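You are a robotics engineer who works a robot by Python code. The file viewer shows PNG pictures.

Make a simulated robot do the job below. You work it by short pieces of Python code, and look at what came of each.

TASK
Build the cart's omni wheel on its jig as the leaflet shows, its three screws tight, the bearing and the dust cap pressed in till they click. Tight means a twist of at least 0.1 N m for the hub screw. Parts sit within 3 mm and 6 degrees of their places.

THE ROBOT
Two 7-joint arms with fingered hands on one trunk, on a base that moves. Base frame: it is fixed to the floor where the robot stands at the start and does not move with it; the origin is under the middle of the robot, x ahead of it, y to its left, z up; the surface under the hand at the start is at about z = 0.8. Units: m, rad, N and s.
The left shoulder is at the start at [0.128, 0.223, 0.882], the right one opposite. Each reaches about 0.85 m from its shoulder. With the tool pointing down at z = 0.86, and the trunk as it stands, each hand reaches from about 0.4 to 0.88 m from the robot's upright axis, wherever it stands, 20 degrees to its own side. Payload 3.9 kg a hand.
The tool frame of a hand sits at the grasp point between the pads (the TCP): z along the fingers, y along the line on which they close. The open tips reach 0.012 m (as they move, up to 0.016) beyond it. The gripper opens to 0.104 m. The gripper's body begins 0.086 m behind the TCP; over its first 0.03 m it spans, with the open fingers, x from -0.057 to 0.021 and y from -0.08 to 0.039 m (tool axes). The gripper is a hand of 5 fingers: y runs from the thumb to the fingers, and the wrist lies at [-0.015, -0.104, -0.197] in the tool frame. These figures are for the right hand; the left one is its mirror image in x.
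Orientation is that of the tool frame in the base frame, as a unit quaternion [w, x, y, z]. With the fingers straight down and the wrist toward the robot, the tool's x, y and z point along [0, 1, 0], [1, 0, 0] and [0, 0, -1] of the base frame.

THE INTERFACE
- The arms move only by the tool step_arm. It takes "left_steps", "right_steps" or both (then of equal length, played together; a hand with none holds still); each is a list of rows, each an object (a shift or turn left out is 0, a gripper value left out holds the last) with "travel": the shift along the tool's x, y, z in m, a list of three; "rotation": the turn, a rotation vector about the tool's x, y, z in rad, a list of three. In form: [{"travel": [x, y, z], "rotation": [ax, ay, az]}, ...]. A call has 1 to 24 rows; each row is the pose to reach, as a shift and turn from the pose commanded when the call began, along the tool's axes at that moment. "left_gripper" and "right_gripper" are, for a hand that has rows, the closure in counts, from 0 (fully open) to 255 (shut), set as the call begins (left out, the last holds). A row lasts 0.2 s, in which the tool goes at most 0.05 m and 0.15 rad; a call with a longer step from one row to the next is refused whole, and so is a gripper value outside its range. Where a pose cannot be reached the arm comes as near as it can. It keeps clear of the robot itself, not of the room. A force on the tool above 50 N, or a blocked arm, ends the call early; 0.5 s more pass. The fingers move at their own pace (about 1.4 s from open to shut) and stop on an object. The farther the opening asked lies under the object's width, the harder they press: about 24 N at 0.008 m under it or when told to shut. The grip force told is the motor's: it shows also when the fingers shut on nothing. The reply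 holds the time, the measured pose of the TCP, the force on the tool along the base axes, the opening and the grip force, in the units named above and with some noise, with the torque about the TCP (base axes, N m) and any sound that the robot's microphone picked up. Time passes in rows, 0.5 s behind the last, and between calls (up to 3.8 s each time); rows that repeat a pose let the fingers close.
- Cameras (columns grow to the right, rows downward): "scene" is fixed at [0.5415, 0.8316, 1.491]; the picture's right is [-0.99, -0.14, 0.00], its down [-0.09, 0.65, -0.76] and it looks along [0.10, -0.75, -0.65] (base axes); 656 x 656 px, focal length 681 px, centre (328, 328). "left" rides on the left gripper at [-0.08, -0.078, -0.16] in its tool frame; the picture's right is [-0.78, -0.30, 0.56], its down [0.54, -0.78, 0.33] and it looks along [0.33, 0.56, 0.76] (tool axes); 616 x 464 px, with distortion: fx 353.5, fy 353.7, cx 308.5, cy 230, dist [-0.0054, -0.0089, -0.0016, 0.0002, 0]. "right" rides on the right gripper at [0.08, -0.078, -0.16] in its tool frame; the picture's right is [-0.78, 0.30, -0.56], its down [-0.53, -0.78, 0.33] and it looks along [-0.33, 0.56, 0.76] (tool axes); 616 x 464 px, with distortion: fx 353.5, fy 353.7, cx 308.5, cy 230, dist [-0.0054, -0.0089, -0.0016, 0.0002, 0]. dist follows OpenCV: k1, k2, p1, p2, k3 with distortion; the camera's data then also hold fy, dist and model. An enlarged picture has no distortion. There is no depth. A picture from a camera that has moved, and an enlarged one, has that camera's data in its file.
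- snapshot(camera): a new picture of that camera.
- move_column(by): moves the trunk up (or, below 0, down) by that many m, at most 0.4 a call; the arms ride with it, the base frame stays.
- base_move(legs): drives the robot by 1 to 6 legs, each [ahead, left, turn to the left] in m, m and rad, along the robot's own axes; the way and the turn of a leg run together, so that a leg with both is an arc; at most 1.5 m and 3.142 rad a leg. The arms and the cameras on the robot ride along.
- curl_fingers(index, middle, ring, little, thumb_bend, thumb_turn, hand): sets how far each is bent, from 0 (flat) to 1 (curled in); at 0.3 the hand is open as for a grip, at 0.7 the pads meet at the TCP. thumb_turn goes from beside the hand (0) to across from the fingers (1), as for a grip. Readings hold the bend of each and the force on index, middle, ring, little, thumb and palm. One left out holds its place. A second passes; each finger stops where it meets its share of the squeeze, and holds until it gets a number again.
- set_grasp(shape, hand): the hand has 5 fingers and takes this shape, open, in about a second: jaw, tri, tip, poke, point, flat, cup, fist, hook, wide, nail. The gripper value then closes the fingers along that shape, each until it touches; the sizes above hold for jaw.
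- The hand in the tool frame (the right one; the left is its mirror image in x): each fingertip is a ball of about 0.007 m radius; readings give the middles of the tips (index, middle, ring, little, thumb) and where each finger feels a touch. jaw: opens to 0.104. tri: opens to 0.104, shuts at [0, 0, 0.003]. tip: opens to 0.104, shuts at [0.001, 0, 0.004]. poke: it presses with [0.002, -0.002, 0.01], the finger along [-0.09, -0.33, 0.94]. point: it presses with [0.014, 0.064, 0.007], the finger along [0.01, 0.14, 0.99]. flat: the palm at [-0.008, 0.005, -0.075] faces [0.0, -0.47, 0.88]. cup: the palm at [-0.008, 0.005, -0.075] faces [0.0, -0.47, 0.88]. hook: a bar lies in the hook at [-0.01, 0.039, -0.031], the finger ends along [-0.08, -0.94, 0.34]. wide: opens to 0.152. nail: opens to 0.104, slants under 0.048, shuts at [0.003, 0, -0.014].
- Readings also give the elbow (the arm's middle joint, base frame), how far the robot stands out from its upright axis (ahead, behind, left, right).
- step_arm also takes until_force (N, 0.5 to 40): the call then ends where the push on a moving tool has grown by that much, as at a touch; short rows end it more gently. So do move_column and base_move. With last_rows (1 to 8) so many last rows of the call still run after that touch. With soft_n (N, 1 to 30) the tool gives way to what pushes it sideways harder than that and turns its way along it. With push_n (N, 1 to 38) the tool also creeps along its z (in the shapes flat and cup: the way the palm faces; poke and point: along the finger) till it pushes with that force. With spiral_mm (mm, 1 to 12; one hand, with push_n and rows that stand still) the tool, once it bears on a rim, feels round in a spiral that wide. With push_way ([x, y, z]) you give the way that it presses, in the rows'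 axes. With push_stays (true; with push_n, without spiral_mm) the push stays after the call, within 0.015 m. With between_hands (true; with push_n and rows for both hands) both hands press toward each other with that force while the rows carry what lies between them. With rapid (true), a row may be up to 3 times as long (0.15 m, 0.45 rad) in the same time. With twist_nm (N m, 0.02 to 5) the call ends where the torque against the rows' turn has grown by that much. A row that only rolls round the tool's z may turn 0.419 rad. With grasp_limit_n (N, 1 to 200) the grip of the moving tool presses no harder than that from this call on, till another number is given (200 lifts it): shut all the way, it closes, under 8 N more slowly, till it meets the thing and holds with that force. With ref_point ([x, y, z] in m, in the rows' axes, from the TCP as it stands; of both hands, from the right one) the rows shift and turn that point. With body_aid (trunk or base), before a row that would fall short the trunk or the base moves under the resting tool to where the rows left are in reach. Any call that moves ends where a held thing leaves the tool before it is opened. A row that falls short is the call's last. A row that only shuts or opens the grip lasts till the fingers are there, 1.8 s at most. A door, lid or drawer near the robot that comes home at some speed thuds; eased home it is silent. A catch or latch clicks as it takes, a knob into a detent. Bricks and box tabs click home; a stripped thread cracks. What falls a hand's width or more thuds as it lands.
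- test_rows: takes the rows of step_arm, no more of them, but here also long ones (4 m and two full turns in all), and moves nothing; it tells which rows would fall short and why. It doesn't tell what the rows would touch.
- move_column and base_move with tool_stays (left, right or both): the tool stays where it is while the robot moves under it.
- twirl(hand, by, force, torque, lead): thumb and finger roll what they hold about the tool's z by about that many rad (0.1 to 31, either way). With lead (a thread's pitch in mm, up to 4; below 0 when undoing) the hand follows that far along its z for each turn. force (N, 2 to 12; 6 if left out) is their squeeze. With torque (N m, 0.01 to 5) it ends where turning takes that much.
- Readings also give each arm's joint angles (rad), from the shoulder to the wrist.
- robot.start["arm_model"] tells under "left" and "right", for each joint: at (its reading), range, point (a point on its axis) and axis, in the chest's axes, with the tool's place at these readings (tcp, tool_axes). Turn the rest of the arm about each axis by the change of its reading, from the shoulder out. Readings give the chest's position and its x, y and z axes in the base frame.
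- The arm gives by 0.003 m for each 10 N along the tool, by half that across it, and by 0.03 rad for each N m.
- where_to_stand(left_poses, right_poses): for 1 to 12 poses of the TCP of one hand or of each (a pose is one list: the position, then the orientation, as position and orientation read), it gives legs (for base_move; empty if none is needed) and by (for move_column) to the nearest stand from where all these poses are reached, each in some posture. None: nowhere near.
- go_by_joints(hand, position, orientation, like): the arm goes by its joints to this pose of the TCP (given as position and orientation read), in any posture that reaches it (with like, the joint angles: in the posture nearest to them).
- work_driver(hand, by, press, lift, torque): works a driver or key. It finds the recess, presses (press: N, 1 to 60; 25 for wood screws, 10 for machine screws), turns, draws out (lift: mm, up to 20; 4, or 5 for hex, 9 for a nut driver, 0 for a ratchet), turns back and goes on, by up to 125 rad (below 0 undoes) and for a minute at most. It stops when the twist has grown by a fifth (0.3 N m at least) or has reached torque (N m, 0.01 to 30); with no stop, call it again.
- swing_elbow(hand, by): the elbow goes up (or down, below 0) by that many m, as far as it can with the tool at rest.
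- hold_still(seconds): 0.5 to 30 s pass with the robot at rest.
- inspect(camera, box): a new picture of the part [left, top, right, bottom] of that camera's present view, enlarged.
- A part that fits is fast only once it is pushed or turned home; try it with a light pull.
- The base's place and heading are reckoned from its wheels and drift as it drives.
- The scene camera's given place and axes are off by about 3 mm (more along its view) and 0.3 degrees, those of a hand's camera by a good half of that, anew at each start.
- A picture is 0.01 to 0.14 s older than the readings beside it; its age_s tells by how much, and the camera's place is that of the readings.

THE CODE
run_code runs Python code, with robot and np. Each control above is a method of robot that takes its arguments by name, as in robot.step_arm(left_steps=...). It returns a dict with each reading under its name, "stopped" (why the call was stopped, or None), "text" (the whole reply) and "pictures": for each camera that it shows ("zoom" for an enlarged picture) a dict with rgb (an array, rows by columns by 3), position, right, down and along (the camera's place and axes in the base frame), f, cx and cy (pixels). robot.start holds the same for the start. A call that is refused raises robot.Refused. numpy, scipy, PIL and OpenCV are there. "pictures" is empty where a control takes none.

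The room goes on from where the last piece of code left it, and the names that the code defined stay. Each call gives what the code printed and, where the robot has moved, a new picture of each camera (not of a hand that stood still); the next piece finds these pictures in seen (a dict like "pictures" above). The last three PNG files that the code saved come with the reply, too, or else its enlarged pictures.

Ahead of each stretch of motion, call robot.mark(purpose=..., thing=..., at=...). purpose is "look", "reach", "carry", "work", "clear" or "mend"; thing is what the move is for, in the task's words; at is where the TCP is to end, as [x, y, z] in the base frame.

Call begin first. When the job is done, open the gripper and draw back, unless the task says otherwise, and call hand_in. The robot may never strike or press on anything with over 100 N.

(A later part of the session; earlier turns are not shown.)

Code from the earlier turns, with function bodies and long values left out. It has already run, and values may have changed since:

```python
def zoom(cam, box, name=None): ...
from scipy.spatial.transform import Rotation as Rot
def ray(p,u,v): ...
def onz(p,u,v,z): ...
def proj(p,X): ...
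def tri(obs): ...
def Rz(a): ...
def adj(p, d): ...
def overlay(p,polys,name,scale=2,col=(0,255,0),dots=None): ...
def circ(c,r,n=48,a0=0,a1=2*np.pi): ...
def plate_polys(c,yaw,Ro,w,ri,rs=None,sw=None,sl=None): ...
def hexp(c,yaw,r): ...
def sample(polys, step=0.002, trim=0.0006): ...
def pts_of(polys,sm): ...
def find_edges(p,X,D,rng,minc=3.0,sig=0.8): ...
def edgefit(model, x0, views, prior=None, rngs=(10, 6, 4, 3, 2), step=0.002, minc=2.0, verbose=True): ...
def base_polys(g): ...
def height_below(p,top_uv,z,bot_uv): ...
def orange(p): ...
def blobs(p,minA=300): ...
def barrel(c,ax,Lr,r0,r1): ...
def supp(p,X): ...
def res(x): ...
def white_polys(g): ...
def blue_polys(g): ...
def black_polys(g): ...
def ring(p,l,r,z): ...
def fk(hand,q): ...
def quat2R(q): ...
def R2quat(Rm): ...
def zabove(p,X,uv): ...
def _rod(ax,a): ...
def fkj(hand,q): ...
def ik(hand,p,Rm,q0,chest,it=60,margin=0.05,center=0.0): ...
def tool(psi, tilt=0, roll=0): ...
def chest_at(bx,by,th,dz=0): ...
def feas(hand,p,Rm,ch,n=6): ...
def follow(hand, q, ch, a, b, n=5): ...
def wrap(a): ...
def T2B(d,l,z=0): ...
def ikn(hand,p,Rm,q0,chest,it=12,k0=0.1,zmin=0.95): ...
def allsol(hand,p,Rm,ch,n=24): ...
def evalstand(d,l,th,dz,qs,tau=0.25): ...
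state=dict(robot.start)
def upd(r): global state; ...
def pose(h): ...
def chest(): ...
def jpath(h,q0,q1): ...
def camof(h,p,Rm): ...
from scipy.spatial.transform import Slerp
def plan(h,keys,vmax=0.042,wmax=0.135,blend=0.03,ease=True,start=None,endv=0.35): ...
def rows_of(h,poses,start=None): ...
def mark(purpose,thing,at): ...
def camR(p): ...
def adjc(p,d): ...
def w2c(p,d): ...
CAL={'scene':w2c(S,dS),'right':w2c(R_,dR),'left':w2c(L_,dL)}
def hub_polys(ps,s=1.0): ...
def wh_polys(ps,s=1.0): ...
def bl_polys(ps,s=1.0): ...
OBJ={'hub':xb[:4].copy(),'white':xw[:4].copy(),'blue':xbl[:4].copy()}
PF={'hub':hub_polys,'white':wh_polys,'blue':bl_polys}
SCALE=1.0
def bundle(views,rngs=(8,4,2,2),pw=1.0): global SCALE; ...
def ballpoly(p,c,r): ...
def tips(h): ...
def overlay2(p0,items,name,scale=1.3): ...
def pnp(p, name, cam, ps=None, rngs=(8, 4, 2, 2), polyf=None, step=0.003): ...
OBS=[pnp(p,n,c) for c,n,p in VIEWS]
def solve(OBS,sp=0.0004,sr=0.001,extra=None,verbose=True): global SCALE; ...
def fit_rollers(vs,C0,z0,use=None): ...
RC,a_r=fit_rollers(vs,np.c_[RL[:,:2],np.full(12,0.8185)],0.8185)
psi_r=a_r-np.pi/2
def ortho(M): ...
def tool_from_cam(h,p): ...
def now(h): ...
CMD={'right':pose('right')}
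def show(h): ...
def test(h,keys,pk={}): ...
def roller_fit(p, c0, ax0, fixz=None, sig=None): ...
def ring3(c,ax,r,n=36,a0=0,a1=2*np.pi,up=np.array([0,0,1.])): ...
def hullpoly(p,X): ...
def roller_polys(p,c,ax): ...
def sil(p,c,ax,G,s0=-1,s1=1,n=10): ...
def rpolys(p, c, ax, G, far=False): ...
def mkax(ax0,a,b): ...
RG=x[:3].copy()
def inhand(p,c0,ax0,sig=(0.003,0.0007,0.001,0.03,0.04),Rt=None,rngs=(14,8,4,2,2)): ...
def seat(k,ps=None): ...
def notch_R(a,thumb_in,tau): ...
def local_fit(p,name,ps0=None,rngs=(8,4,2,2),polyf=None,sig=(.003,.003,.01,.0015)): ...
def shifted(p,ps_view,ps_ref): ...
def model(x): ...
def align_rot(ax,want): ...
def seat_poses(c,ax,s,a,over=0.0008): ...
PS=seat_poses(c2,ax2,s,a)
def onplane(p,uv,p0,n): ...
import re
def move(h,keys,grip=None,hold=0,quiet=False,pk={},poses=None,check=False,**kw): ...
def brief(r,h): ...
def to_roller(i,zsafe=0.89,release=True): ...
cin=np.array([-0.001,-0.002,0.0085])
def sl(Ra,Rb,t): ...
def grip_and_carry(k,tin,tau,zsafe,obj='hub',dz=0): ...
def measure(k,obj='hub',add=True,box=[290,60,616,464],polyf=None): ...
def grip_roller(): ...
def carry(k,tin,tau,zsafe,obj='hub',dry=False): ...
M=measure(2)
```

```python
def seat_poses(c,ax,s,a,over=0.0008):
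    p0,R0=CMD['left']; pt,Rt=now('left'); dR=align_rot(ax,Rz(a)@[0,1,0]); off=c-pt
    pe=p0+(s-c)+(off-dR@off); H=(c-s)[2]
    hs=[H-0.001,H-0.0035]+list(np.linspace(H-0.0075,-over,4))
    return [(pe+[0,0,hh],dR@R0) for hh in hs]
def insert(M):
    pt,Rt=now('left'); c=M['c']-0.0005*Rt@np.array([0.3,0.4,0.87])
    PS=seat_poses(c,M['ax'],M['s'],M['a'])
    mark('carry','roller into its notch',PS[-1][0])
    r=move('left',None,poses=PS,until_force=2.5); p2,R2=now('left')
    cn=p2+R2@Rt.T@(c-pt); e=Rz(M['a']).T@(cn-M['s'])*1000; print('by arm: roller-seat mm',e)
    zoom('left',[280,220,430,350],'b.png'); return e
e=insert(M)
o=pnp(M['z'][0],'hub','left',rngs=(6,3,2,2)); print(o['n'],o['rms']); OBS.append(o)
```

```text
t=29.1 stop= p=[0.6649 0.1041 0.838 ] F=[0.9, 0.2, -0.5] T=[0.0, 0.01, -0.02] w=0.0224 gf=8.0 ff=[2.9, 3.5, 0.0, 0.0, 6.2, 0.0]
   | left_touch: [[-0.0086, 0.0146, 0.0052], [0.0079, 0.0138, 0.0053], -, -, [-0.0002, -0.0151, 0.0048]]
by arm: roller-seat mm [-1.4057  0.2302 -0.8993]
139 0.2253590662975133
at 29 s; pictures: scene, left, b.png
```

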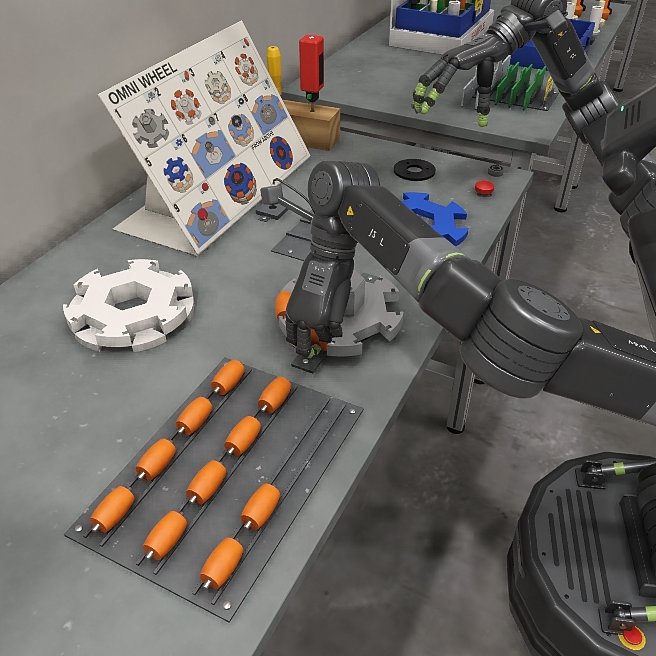

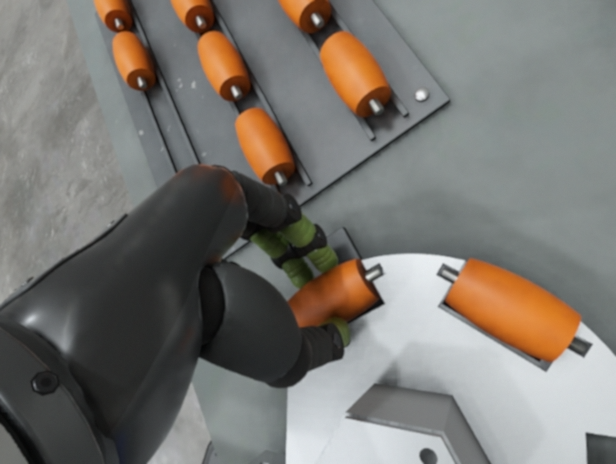

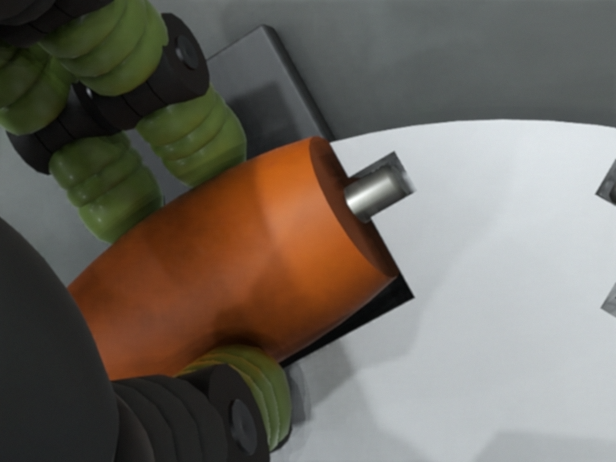

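```python
r=to_roller(2); show('left'); zoom('scene',[265,255,415,385],'c.png')
grip_roller(); carry(4,False,0.4,0.895); show('left'); M=measure(4)
```

```text
t=34.2 stop= p=[0.6865 0.3888 0.8245] F=[-0.7, -0.1, 0.2] T=[0.0, -0.01, -0.01] w=0.0424 gf=0.0 ff=[0.1, 0.0, 0.1, 0.1, 0.0, 0.0]
now [0.6852 0.3878 0.8245] off cmd mm [-0.9  0.5 -2.2] mrad [3.5 3.9 0.8]
t=35.7 stop= p=[0.687  0.3886 0.8249] F=[1.6, -0.8, -0.1] T=[-0.03, -0.02, 0.01] w=0.0253 gf=8.1 ff=[5.3, 3.1, 0.0, 0.0, 7.5, 0.0]
   | left_mean force: [0.61, -0.22, 0.2]
   | left_touch: [[-0.0086, 0.0132, 0.0043], [0.0078, 0.0146, 0.0037], -, -, [0.0001, -0.0151, 0.0023]]
t=38.5 stop= p=[0.5823 0.0861 0.8625] F=[-0.9, 0.5, -0.3] T=[-0.03, 0.03, -0.01] w=0.023 gf=7.7 ff=[4.4, 2.7, 0.0, 0.0, 7.5, 0.0]
   | left_touch: [[-0.0092, 0.0146, 0.0053], [0.0081, 0.0137, 0.0034], -, -, [0.0002, -0.0157, 0.0032]]
now [0.5838 0.0867 0.8628] off cmd mm [ 0.4 -0.1  2.3] mrad [4.  1.3 1.9]
n [63, 245] rms 0.22843335867249265
n [81] rms 0.26763943075805574
plate [ 1.4626  0.3865  0.2176 -0.8386] in tool [-2.5917 -0.0733  7.3519] [ 0.9989  0.012  -0.0457] 
roller-seat (radial,tang,up) mm [-1.0033  2.7169 24.8957] axis [ 0.0083 -0.9988  0.0484]
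at 39 s; pictures: scene, left, c.png, a.png, b.png
```

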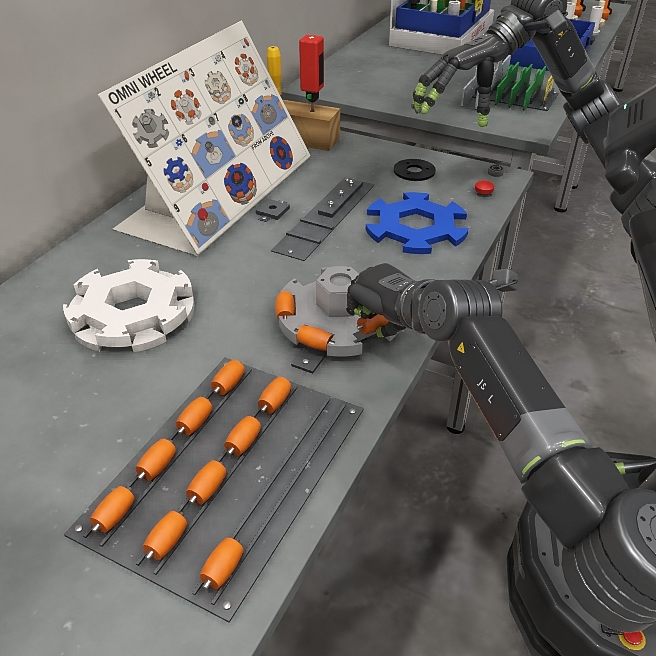

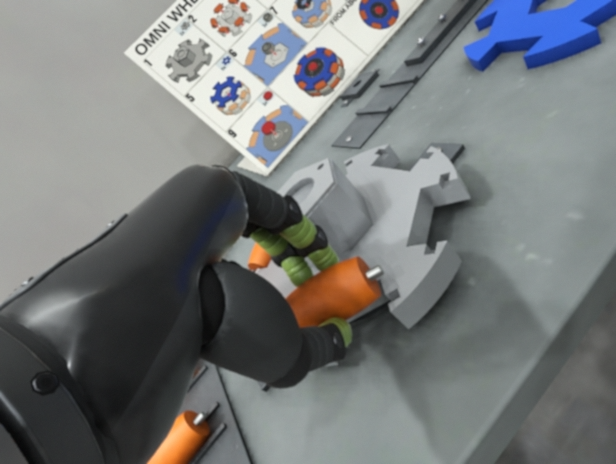

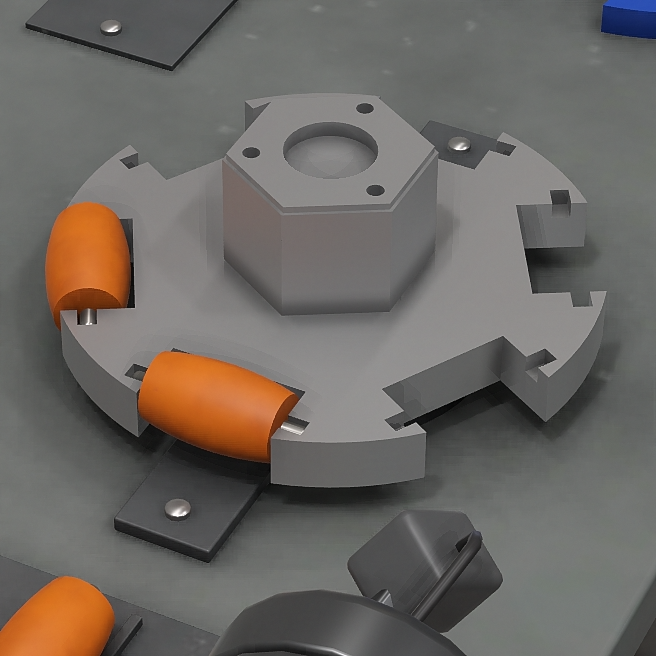

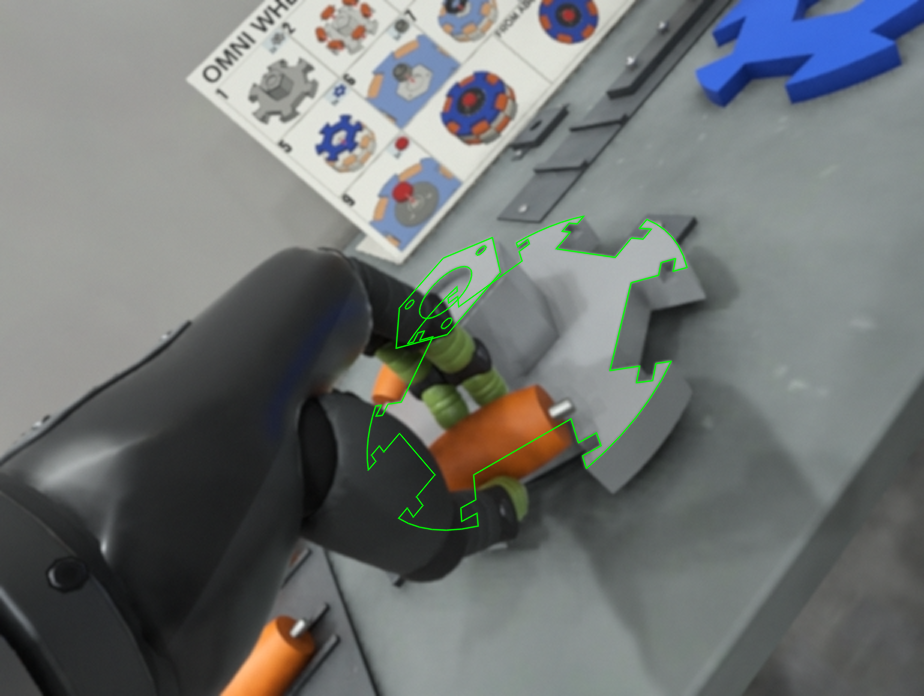

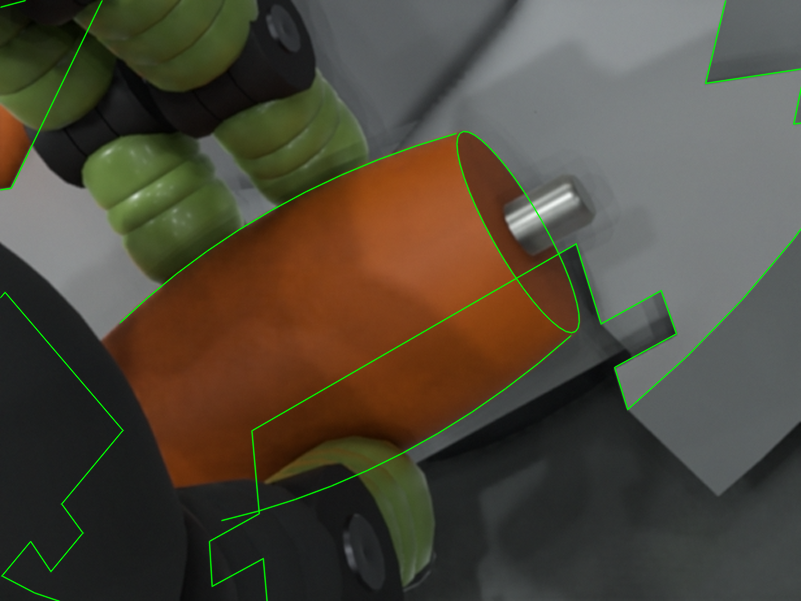

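```python
_fe=find_edges
def find_edges(p,X,D,rng,minc=3.0,sig=0.8):
    e,n,ok=_fe(p,X,D,rng,minc,sig)
    if p.get('orange'):
        im=p['_f']; H,W=im.shape[:2]; any_=np.zeros(len(e),bool)
        for sg_ in(-3,3):
            q=np.clip(np.round(e+n*sg_).astype(int),0,[W-1,H-1]); c=im[q[:,1],q[:,0]]
            any_|=(c[:,0]>1.5*c[:,1])&(c[:,0]>2*c[:,2])&(c[:,0]>25)
        ok=ok&any_
    return e,n,ok
def boxat(cam,X,half,size=(616,464)):
    p=robot.snapshot(camera=cam)['pictures'][cam]; H,W=p['rgb'].shape[:2]; u,v=proj(adjc(p,CAL[cam]),X)[0]; hx=half; hy=half*H/W
    u=np.clip(u,hx,W-hx); v=np.clip(v,hy,H-hy)
    return [int(u-hx),int(v-hy),int(u+hx),int(v+hy)]
def cz(cam,X,half,name=None): return adjc(zoom(cam,boxat(cam,X,half),name),CAL[cam])
def cross(M,obj='hub',cams=('scene','right'),polyf=None):
    c,ax,s,a,ps=[M[k] for k in('c','ax','s','a','ps')]
    vs=[dict(adjc(zoom('left',[280,230,410,350]),CAL['left']),orange=1)]
    for cam in cams:
        psv=local_fit(cz(cam,np.r_[ps[:2],ps[3]],75 if cam=='scene' else 100),obj,polyf=polyf)
        vs.append(dict(shifted(cz(cam,c,55),psv,ps),orange=1))
    def model(x):
        cc=c+x[:3]; aa=mkax(ax,x[3],x[4]); return [(dict(v),rpolys(v,cc,aa*np.sign(aa@(cc-v['position'])),RG,i>0)) for i,v in enumerate(vs)]
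    x=edgefit(model,np.zeros(5),vs,prior=lambda x:x/np.array([.002,.002,.002,.05,.05]),rngs=(6,4,2,2),step=0.001,minc=1.5)
    M2=dict(M,c=c+x[:3],ax=mkax(ax,x[3],x[4]),crossed=True)
    print('change',Rz(a).T@x[:3]*1000,'roller-seat',Rz(a).T@(M2['c']-s)*1000,Rz(a).T@M2['ax'])
    for (p,pl),n in zip(model(x),'abc'): overlay(p,pl,n+'.png',1.2)
    return M2
M2=cross(M)
```

```text
n [390] rms 0.2813350531439523
n [523] rms 0.24398555710719413
n [80, 45, 75] rms 0.4376738588899395
change [1.1092 0.4209 0.9895] roller-seat [ 0.1059  3.1378 25.8852] [ 0.01   -0.9989  0.0467]
at 39 s; pictures: a.png, b.png, c.png
```

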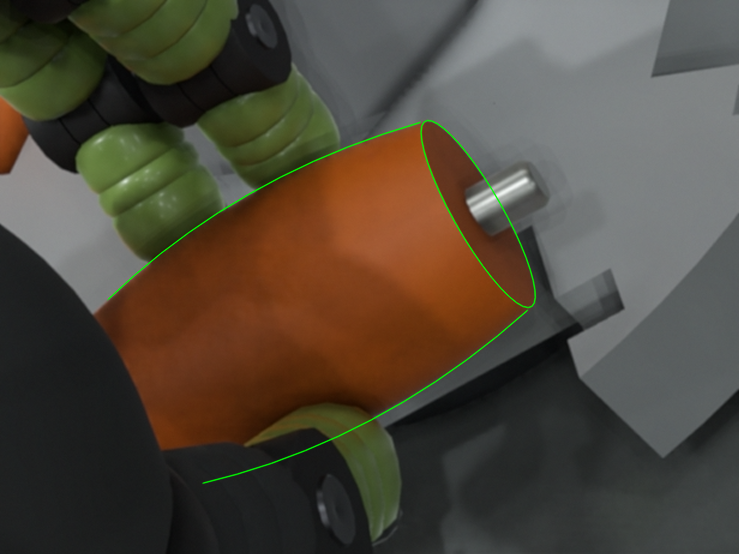

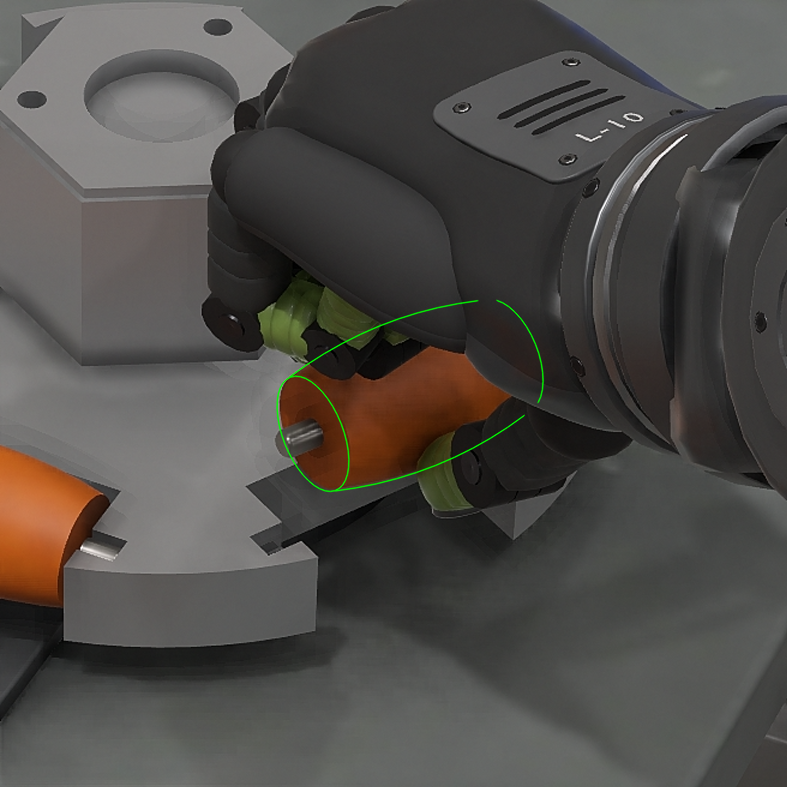

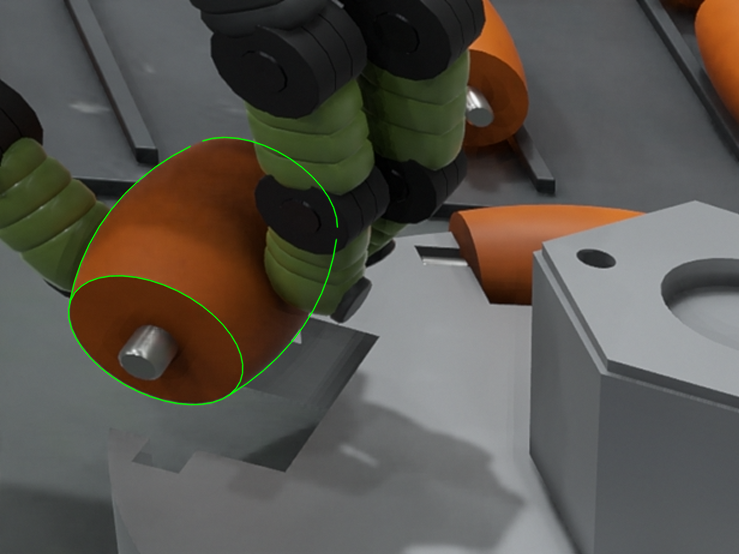

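```python
def insert(M):
    pt,Rt=now('left'); c=M['c']-(0 if M.get('crossed') else 0.0011)*Rt@np.array([0.3,0.4,0.87])
    PS=seat_poses(c,M['ax'],M['s'],M['a'])
    mark('carry','roller into its notch',PS[-1][0])
    r=move('left',None,poses=PS,until_force=2.5); p2,R2=now('left')
    cn=p2+R2@Rt.T@(c-pt); e=Rz(M['a']).T@(cn-M['s'])*1000; print('by arm: roller-seat mm',e)
    zoom('left',[280,220,430,350],'a.png'); cz('right',M['s'],55,'b.png'); cz('scene',M['s'],50,'c.png'); return e
e=insert(M2)
o=pnp(M['z'][1],'hub','left',rngs=(6,3,2,2)); print(o['n'],o['rms']); OBS.append(o)
```

```text
t=40.6 stop=stopped in row 6 (left hand): the force on the tool changed  p=[0.5875 0.0887 0.8376] F=[-1.6, 0.8, 0.7] T=[-0.01, -0.02, -0.05] w=0.0234 gf=8.7 ff=[4.0, 3.6, 0.0, 0.0, 8.6, 0.0]
   | left_touch: [[-0.0094, 0.0141, 0.0057], [0.0098, 0.0146, 0.0073], -, -, [0.0007, -0.0152, 0.0029]]
by arm: roller-seat mm [-0.3349  0.6727  2.3046]
161 0.16472806161957518
at 41 s; pictures: scene, left, a.png, b.png, c.png
```

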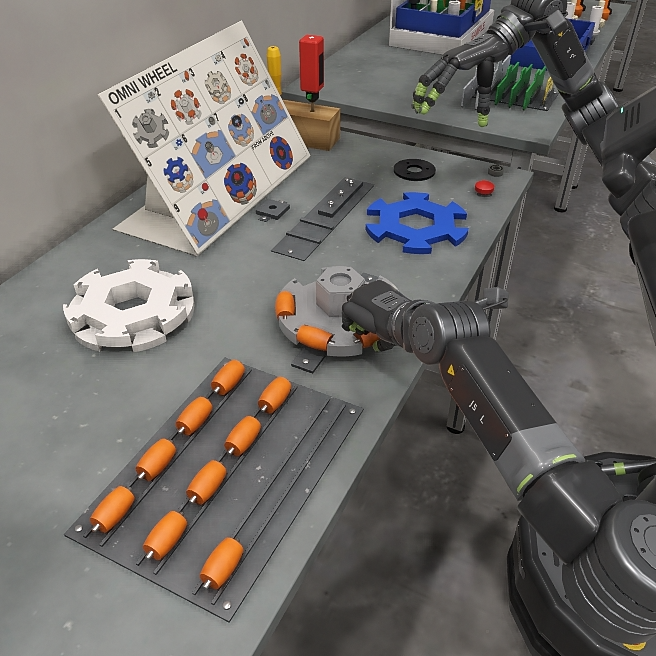

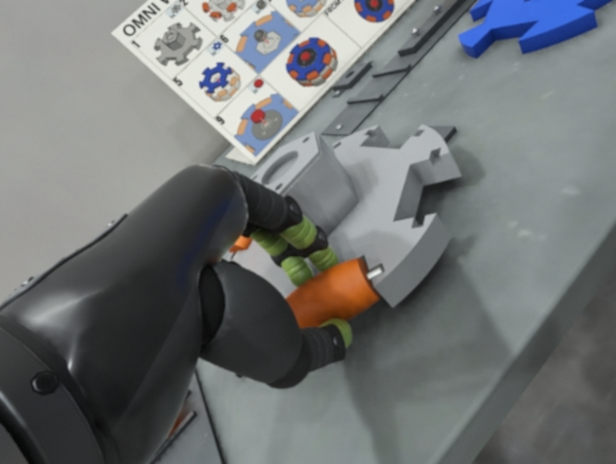

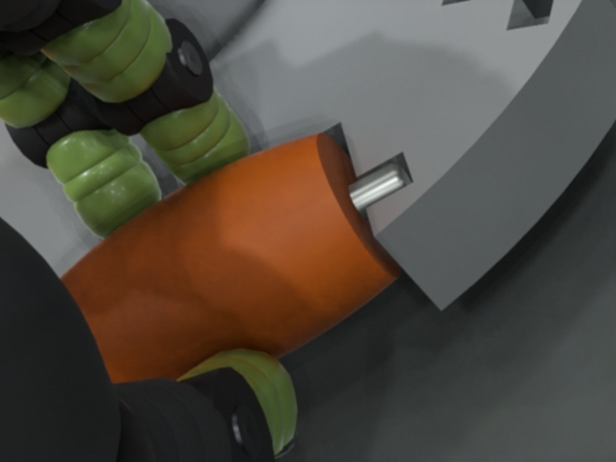

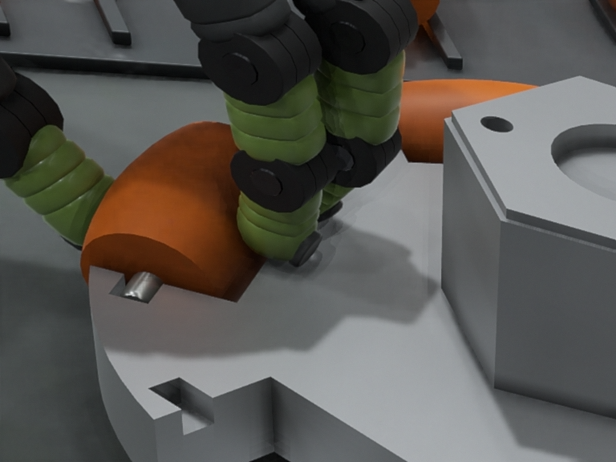

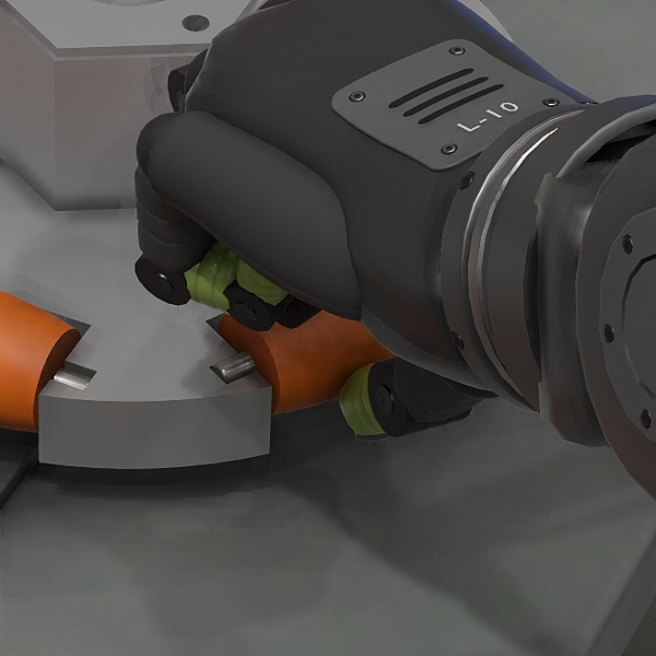

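```python
r=to_roller(3); show('left'); zoom('scene',[265,255,415,385],'s.png')
grip_roller(); carry(6,False,0.4,0.895); show('left'); M=measure(6); M2=cross(M)
```

```text
t=45.5 stop= p=[0.7115 0.4643 0.8255] F=[-0.5, 0.0, 0.2] T=[-0.01, 0.0, -0.02] w=0.0419 gf=0.1 ff=[0.0, 0.0, 0.0, 0.0, 0.0, 0.1]
now [0.7116 0.4626 0.826 ] off cmd mm [-0.5 -0.3 -0.7] mrad [ 0.7 -2.  -3.8]
t=47.0 stop= p=[0.7117 0.4642 0.8264] F=[1.4, -0.4, 0.9] T=[0.03, 0.01, 0.04] w=0.0247 gf=8.4 ff=[6.1, 3.0, 0.0, 0.0, 6.4, 0.0]
   | left_mean force: [1.36, -0.41, 0.75]
   | left_touch: [[-0.0095, 0.0144, 0.0044], [0.0073, 0.0146, 0.0043], -, -, [-0.0003, -0.0145, 0.0051]]
t=50.7 stop= p=[0.556  0.0055 0.8577] F=[0.3, 0.3, -0.5] T=[0.01, -0.02, -0.01] w=0.0243 gf=7.6 ff=[4.7, 2.5, 0.1, 0.1, 7.1, 0.0]
   | left_touch: [[-0.0087, 0.0147, 0.0054], [0.0085, 0.0138, 0.004], -, -, [0.0002, -0.0147, 0.0054]]
now [0.5558 0.0045 0.8597] off cmd mm [ 1.5 -0.7 -0.9] mrad [-0.4  1.5 -0.9]
n [66, 243] rms 0.21476878309197656
n [83] rms 0.2423093579849434
plate [-0.7396 -0.1935  2.0676 -0.3474] in tool [-1.2193 -0.472   7.9486] [ 0.9995  0.0317 -0.0002] 
roller-seat (radial,tang,up) mm [-3.2387  1.0174 20.5801] axis [-0.0321 -0.9994  0.0124]
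n [505] rms 0.27331766783533123
n [464] rms 0.2544944663516608
n [79, 76, 95] rms 0.35067325388247367
change [0.9693 0.3582 0.8268] roller-seat [-2.2694  1.3757 21.4069] [-0.0342 -0.9994  0.01  ]
at 51 s; pictures: scene, left, a.png, b.png, c.png
```

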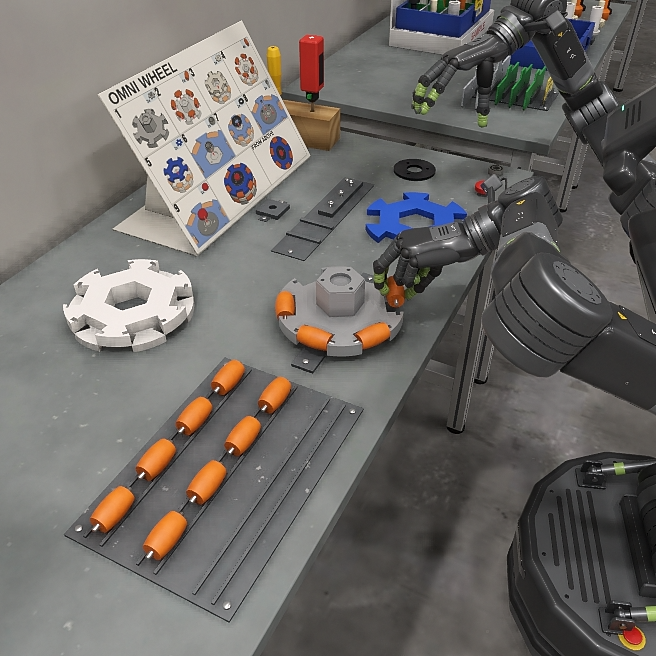

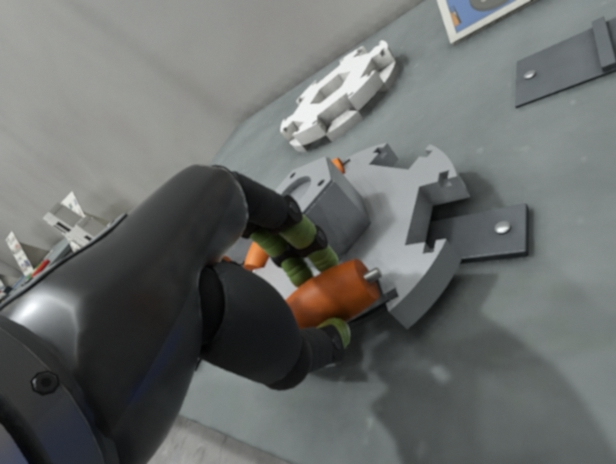

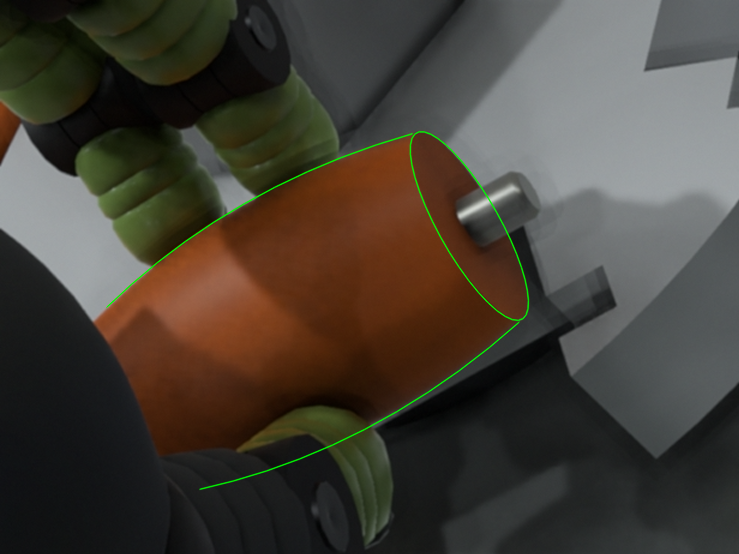

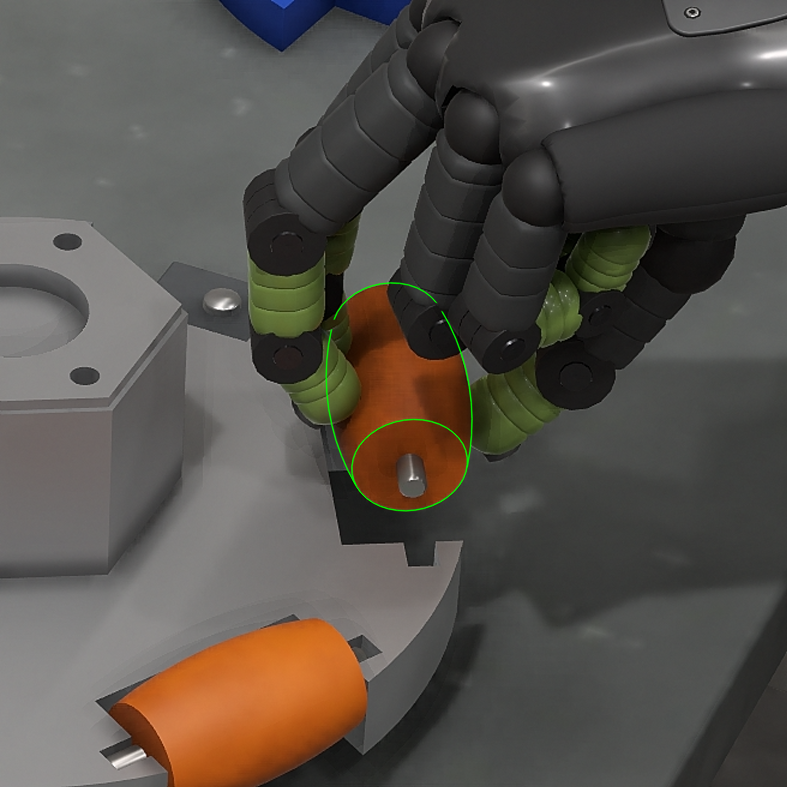

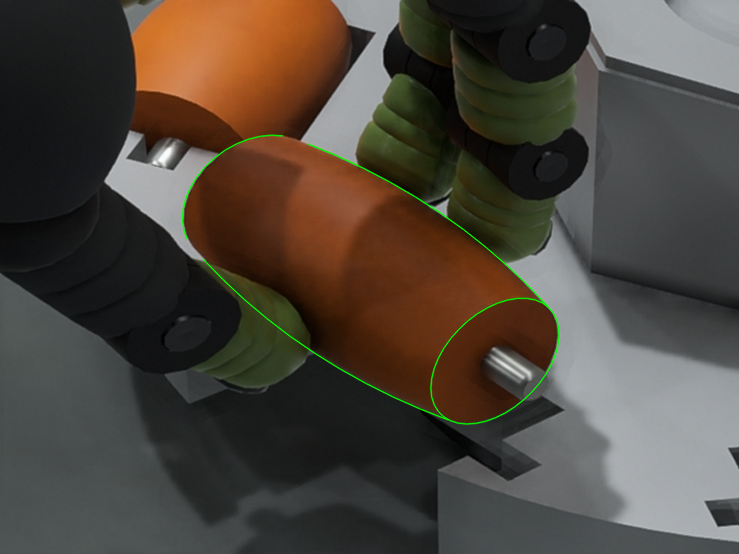

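```python
o=pnp(M['z'][1],'hub','left',rngs=(6,3,2,2)); print(o['n'],o['rms']); OBS.append(o)
e=insert(M2)
solve(OBS)
```

```text
165 0.186652892053752
t=52.7 stop=stopped in row 6 (left hand): the force on the tool changed  p=[0.553  0.0052 0.8414] F=[-0.9, 1.7, 1.4] T=[0.03, 0.05, -0.03] w=0.0242 gf=7.7 ff=[5.3, 2.9, 0.0, 0.0, 7.2, 0.0]
   | left_touch: [[-0.0085, 0.0136, 0.004], [0.0074, 0.0134, 0.004], -, -, [0.0004, -0.0152, 0.0047]]
by arm: roller-seat mm [0.7866 1.0335 3.8553]
scene [-0.0011  0.0029  0.005  -0.0006 -0.003   0.0008] [0.0009 0.0006 0.0013 0.0004 0.0009 0.0007]
right [ 0.0017 -0.0005  0.0018  0.0032 -0.0034 -0.0006] [0.0007 0.0006 0.0008 0.0009 0.001  0.001 ]
left [-0.0019 -0.0008  0.0006 -0.0004 -0.0026 -0.0023] [0.0006 0.0004 0.0006 0.0008 0.0007 0.0009]
blue [ 0.5341 -0.2756 -0.9944  0.8132] -56.97 [0.0005 0.0006 0.0012 0.0007]
hub [0.6401 0.0205 0.1934 0.8341] 11.08 [0.0003 0.0004 0.0011 0.0007]
white [ 0.9696  0.0444 -0.9363  0.833 ] -53.65 [0.0005 0.0005 0.0012 0.0007]
scale 0.9977 chi2 43.7 dof 84
[[-0.1478  0.5504  0.3934 -2.0607 -0.8635  0.8633]
 [ 0.2233 -0.289  -0.504   0.3855  0.1436  0.2148]
 [-0.2169 -0.1977  0.2258  0.1027  0.112   0.1805]
 [-0.4161  0.0513 -0.35    0.2739 -0.2134 -0.5981]
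 [ 0.0375 -0.4296  0.0772  0.8833  0.4943 -0.4637]
 [ 0.4255  0.3034  0.1524 -0.1074  0.1189 -0.4616]
 [ 0.5965 -0.2114  0.4769 -0.3083 -0.056   0.183 ]
 [-0.467   0.1829 -0.3609  0.5757 -0.3964 -0.2151]]
at 53 s; pictures: scene, left, a.png, b.png, c.png
```

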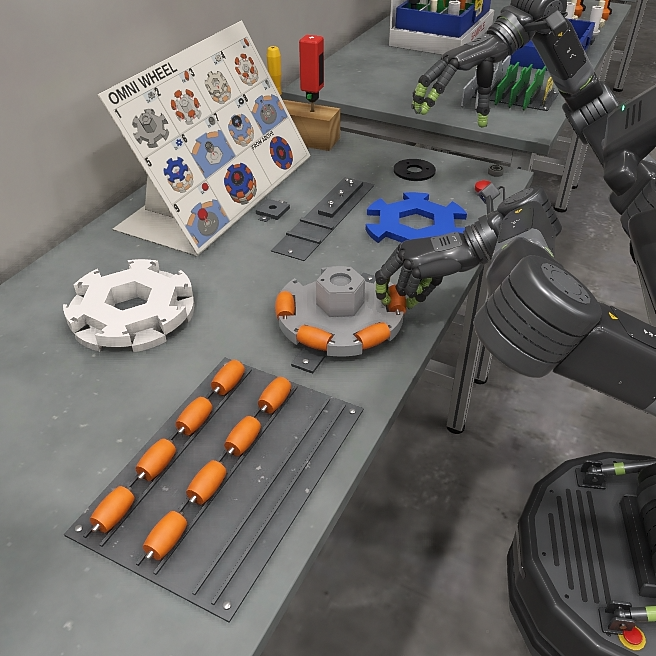

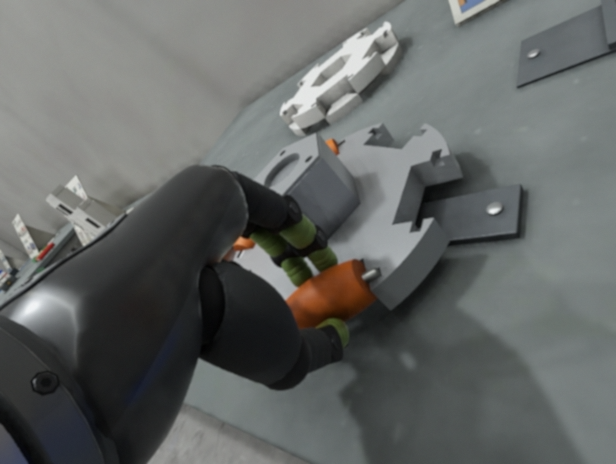

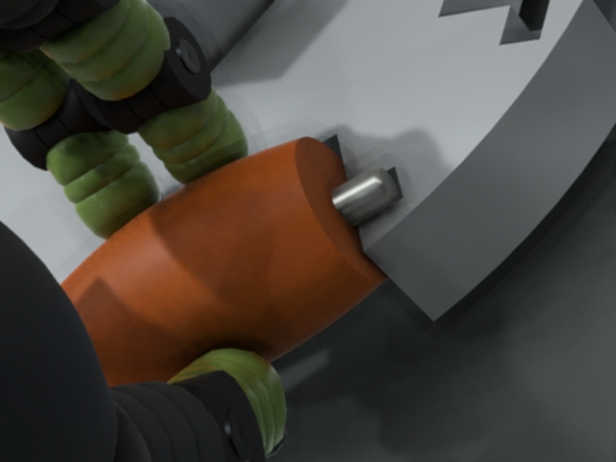

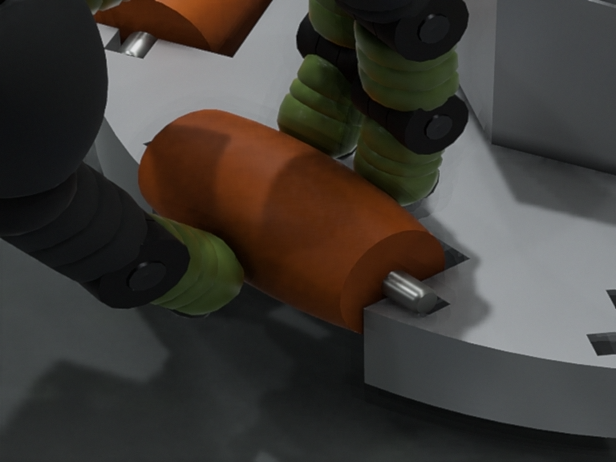

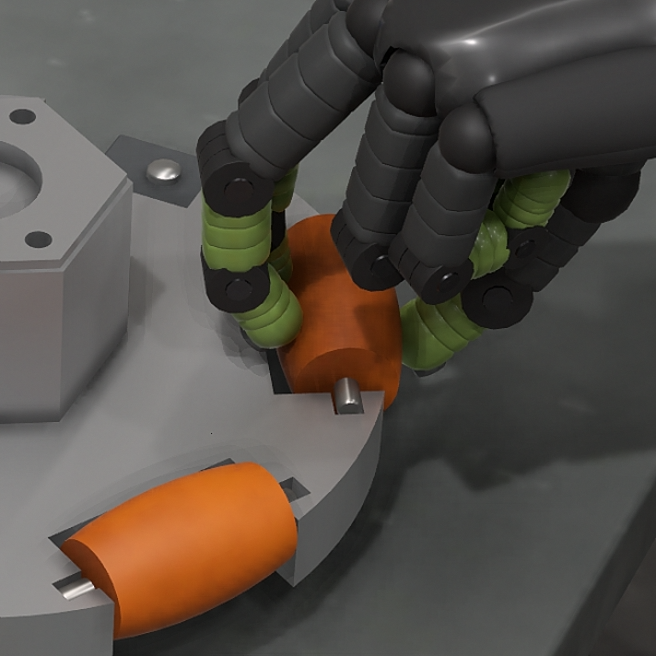

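```python
def finish(M,e,dz=None):
    p0,R0=CMD['left']; d=-Rz(M['a'])@np.array([e[0],e[1],0])/1000; H=e[2]/1000
    mark('carry','roller into its notch',p0+d-[0,0,H])
    p1,R1=now('left')
    r=move('left',None,poses=[(p0+d,R0),(p0+d-[0,0,H/2],R0),(p0+d-[0,0,H+0.0005],R0)],until_force=3); p2,R2=now('left')
    e=e+Rz(M['a']).T@(p2-p1)*1000; print('by arm',e)
    zoom('left',[280,220,430,350],'a.png'); cz('right',M['s'],55,'b.png'); cz('scene',M['s'],50,'c.png'); return e
e=finish(M2,e)
```

```text
t=54.1 stop=stopped in row 3 (left hand): the force on the tool changed  p=[0.552  0.0067 0.8397] F=[1.1, 1.1, 1.7] T=[-0.04, -0.02, 0.01] w=0.025 gf=7.8 ff=[5.8, 2.8, 0.0, 0.1, 7.2, 0.0]
   | left_touch: [[-0.0087, 0.014, 0.0042], [0.0077, 0.0138, 0.0034], -, -, [0.0005, -0.0157, 0.0039]]
by arm [-0.3977 -0.2288  2.1572]
at 54 s; pictures: scene, a.png, b.png, c.png
```

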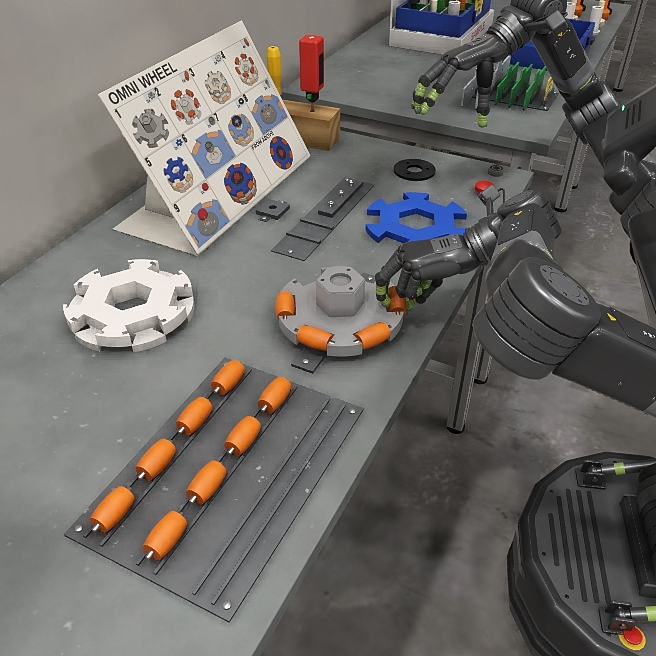

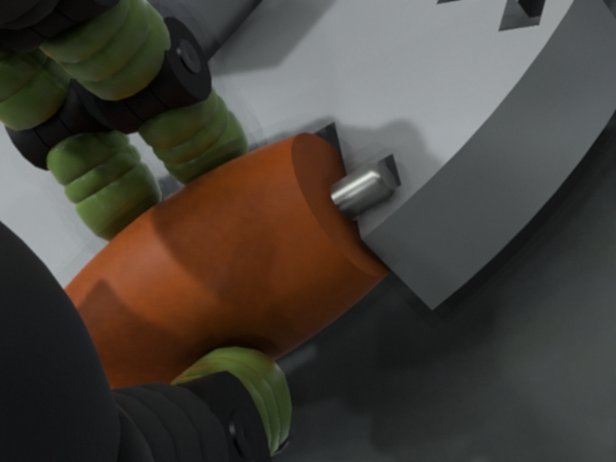

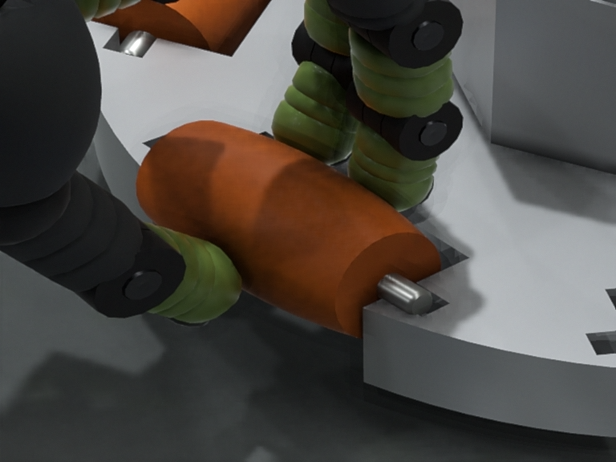

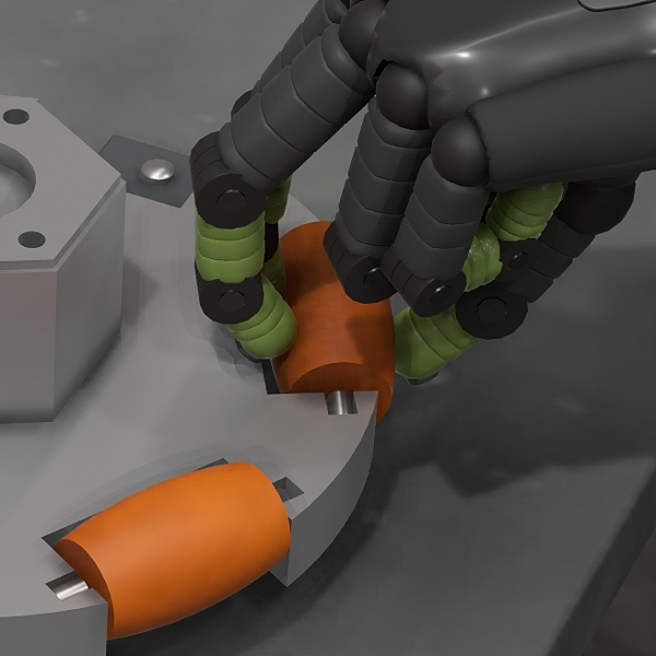

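```python
def release():
    mark('clear','seated roller',CMD['left'][0]); move('left',None,poses=[CMD['left']],grip=150,quiet=True)
release()
zoom('left',[280,220,430,350],'a.png'); cz('right',M['s'],55,'b.png'); cz('scene',M['s'],50,'c.png');
```

```text
at 56 s; pictures: scene, left, a.png, b.png, c.png
```

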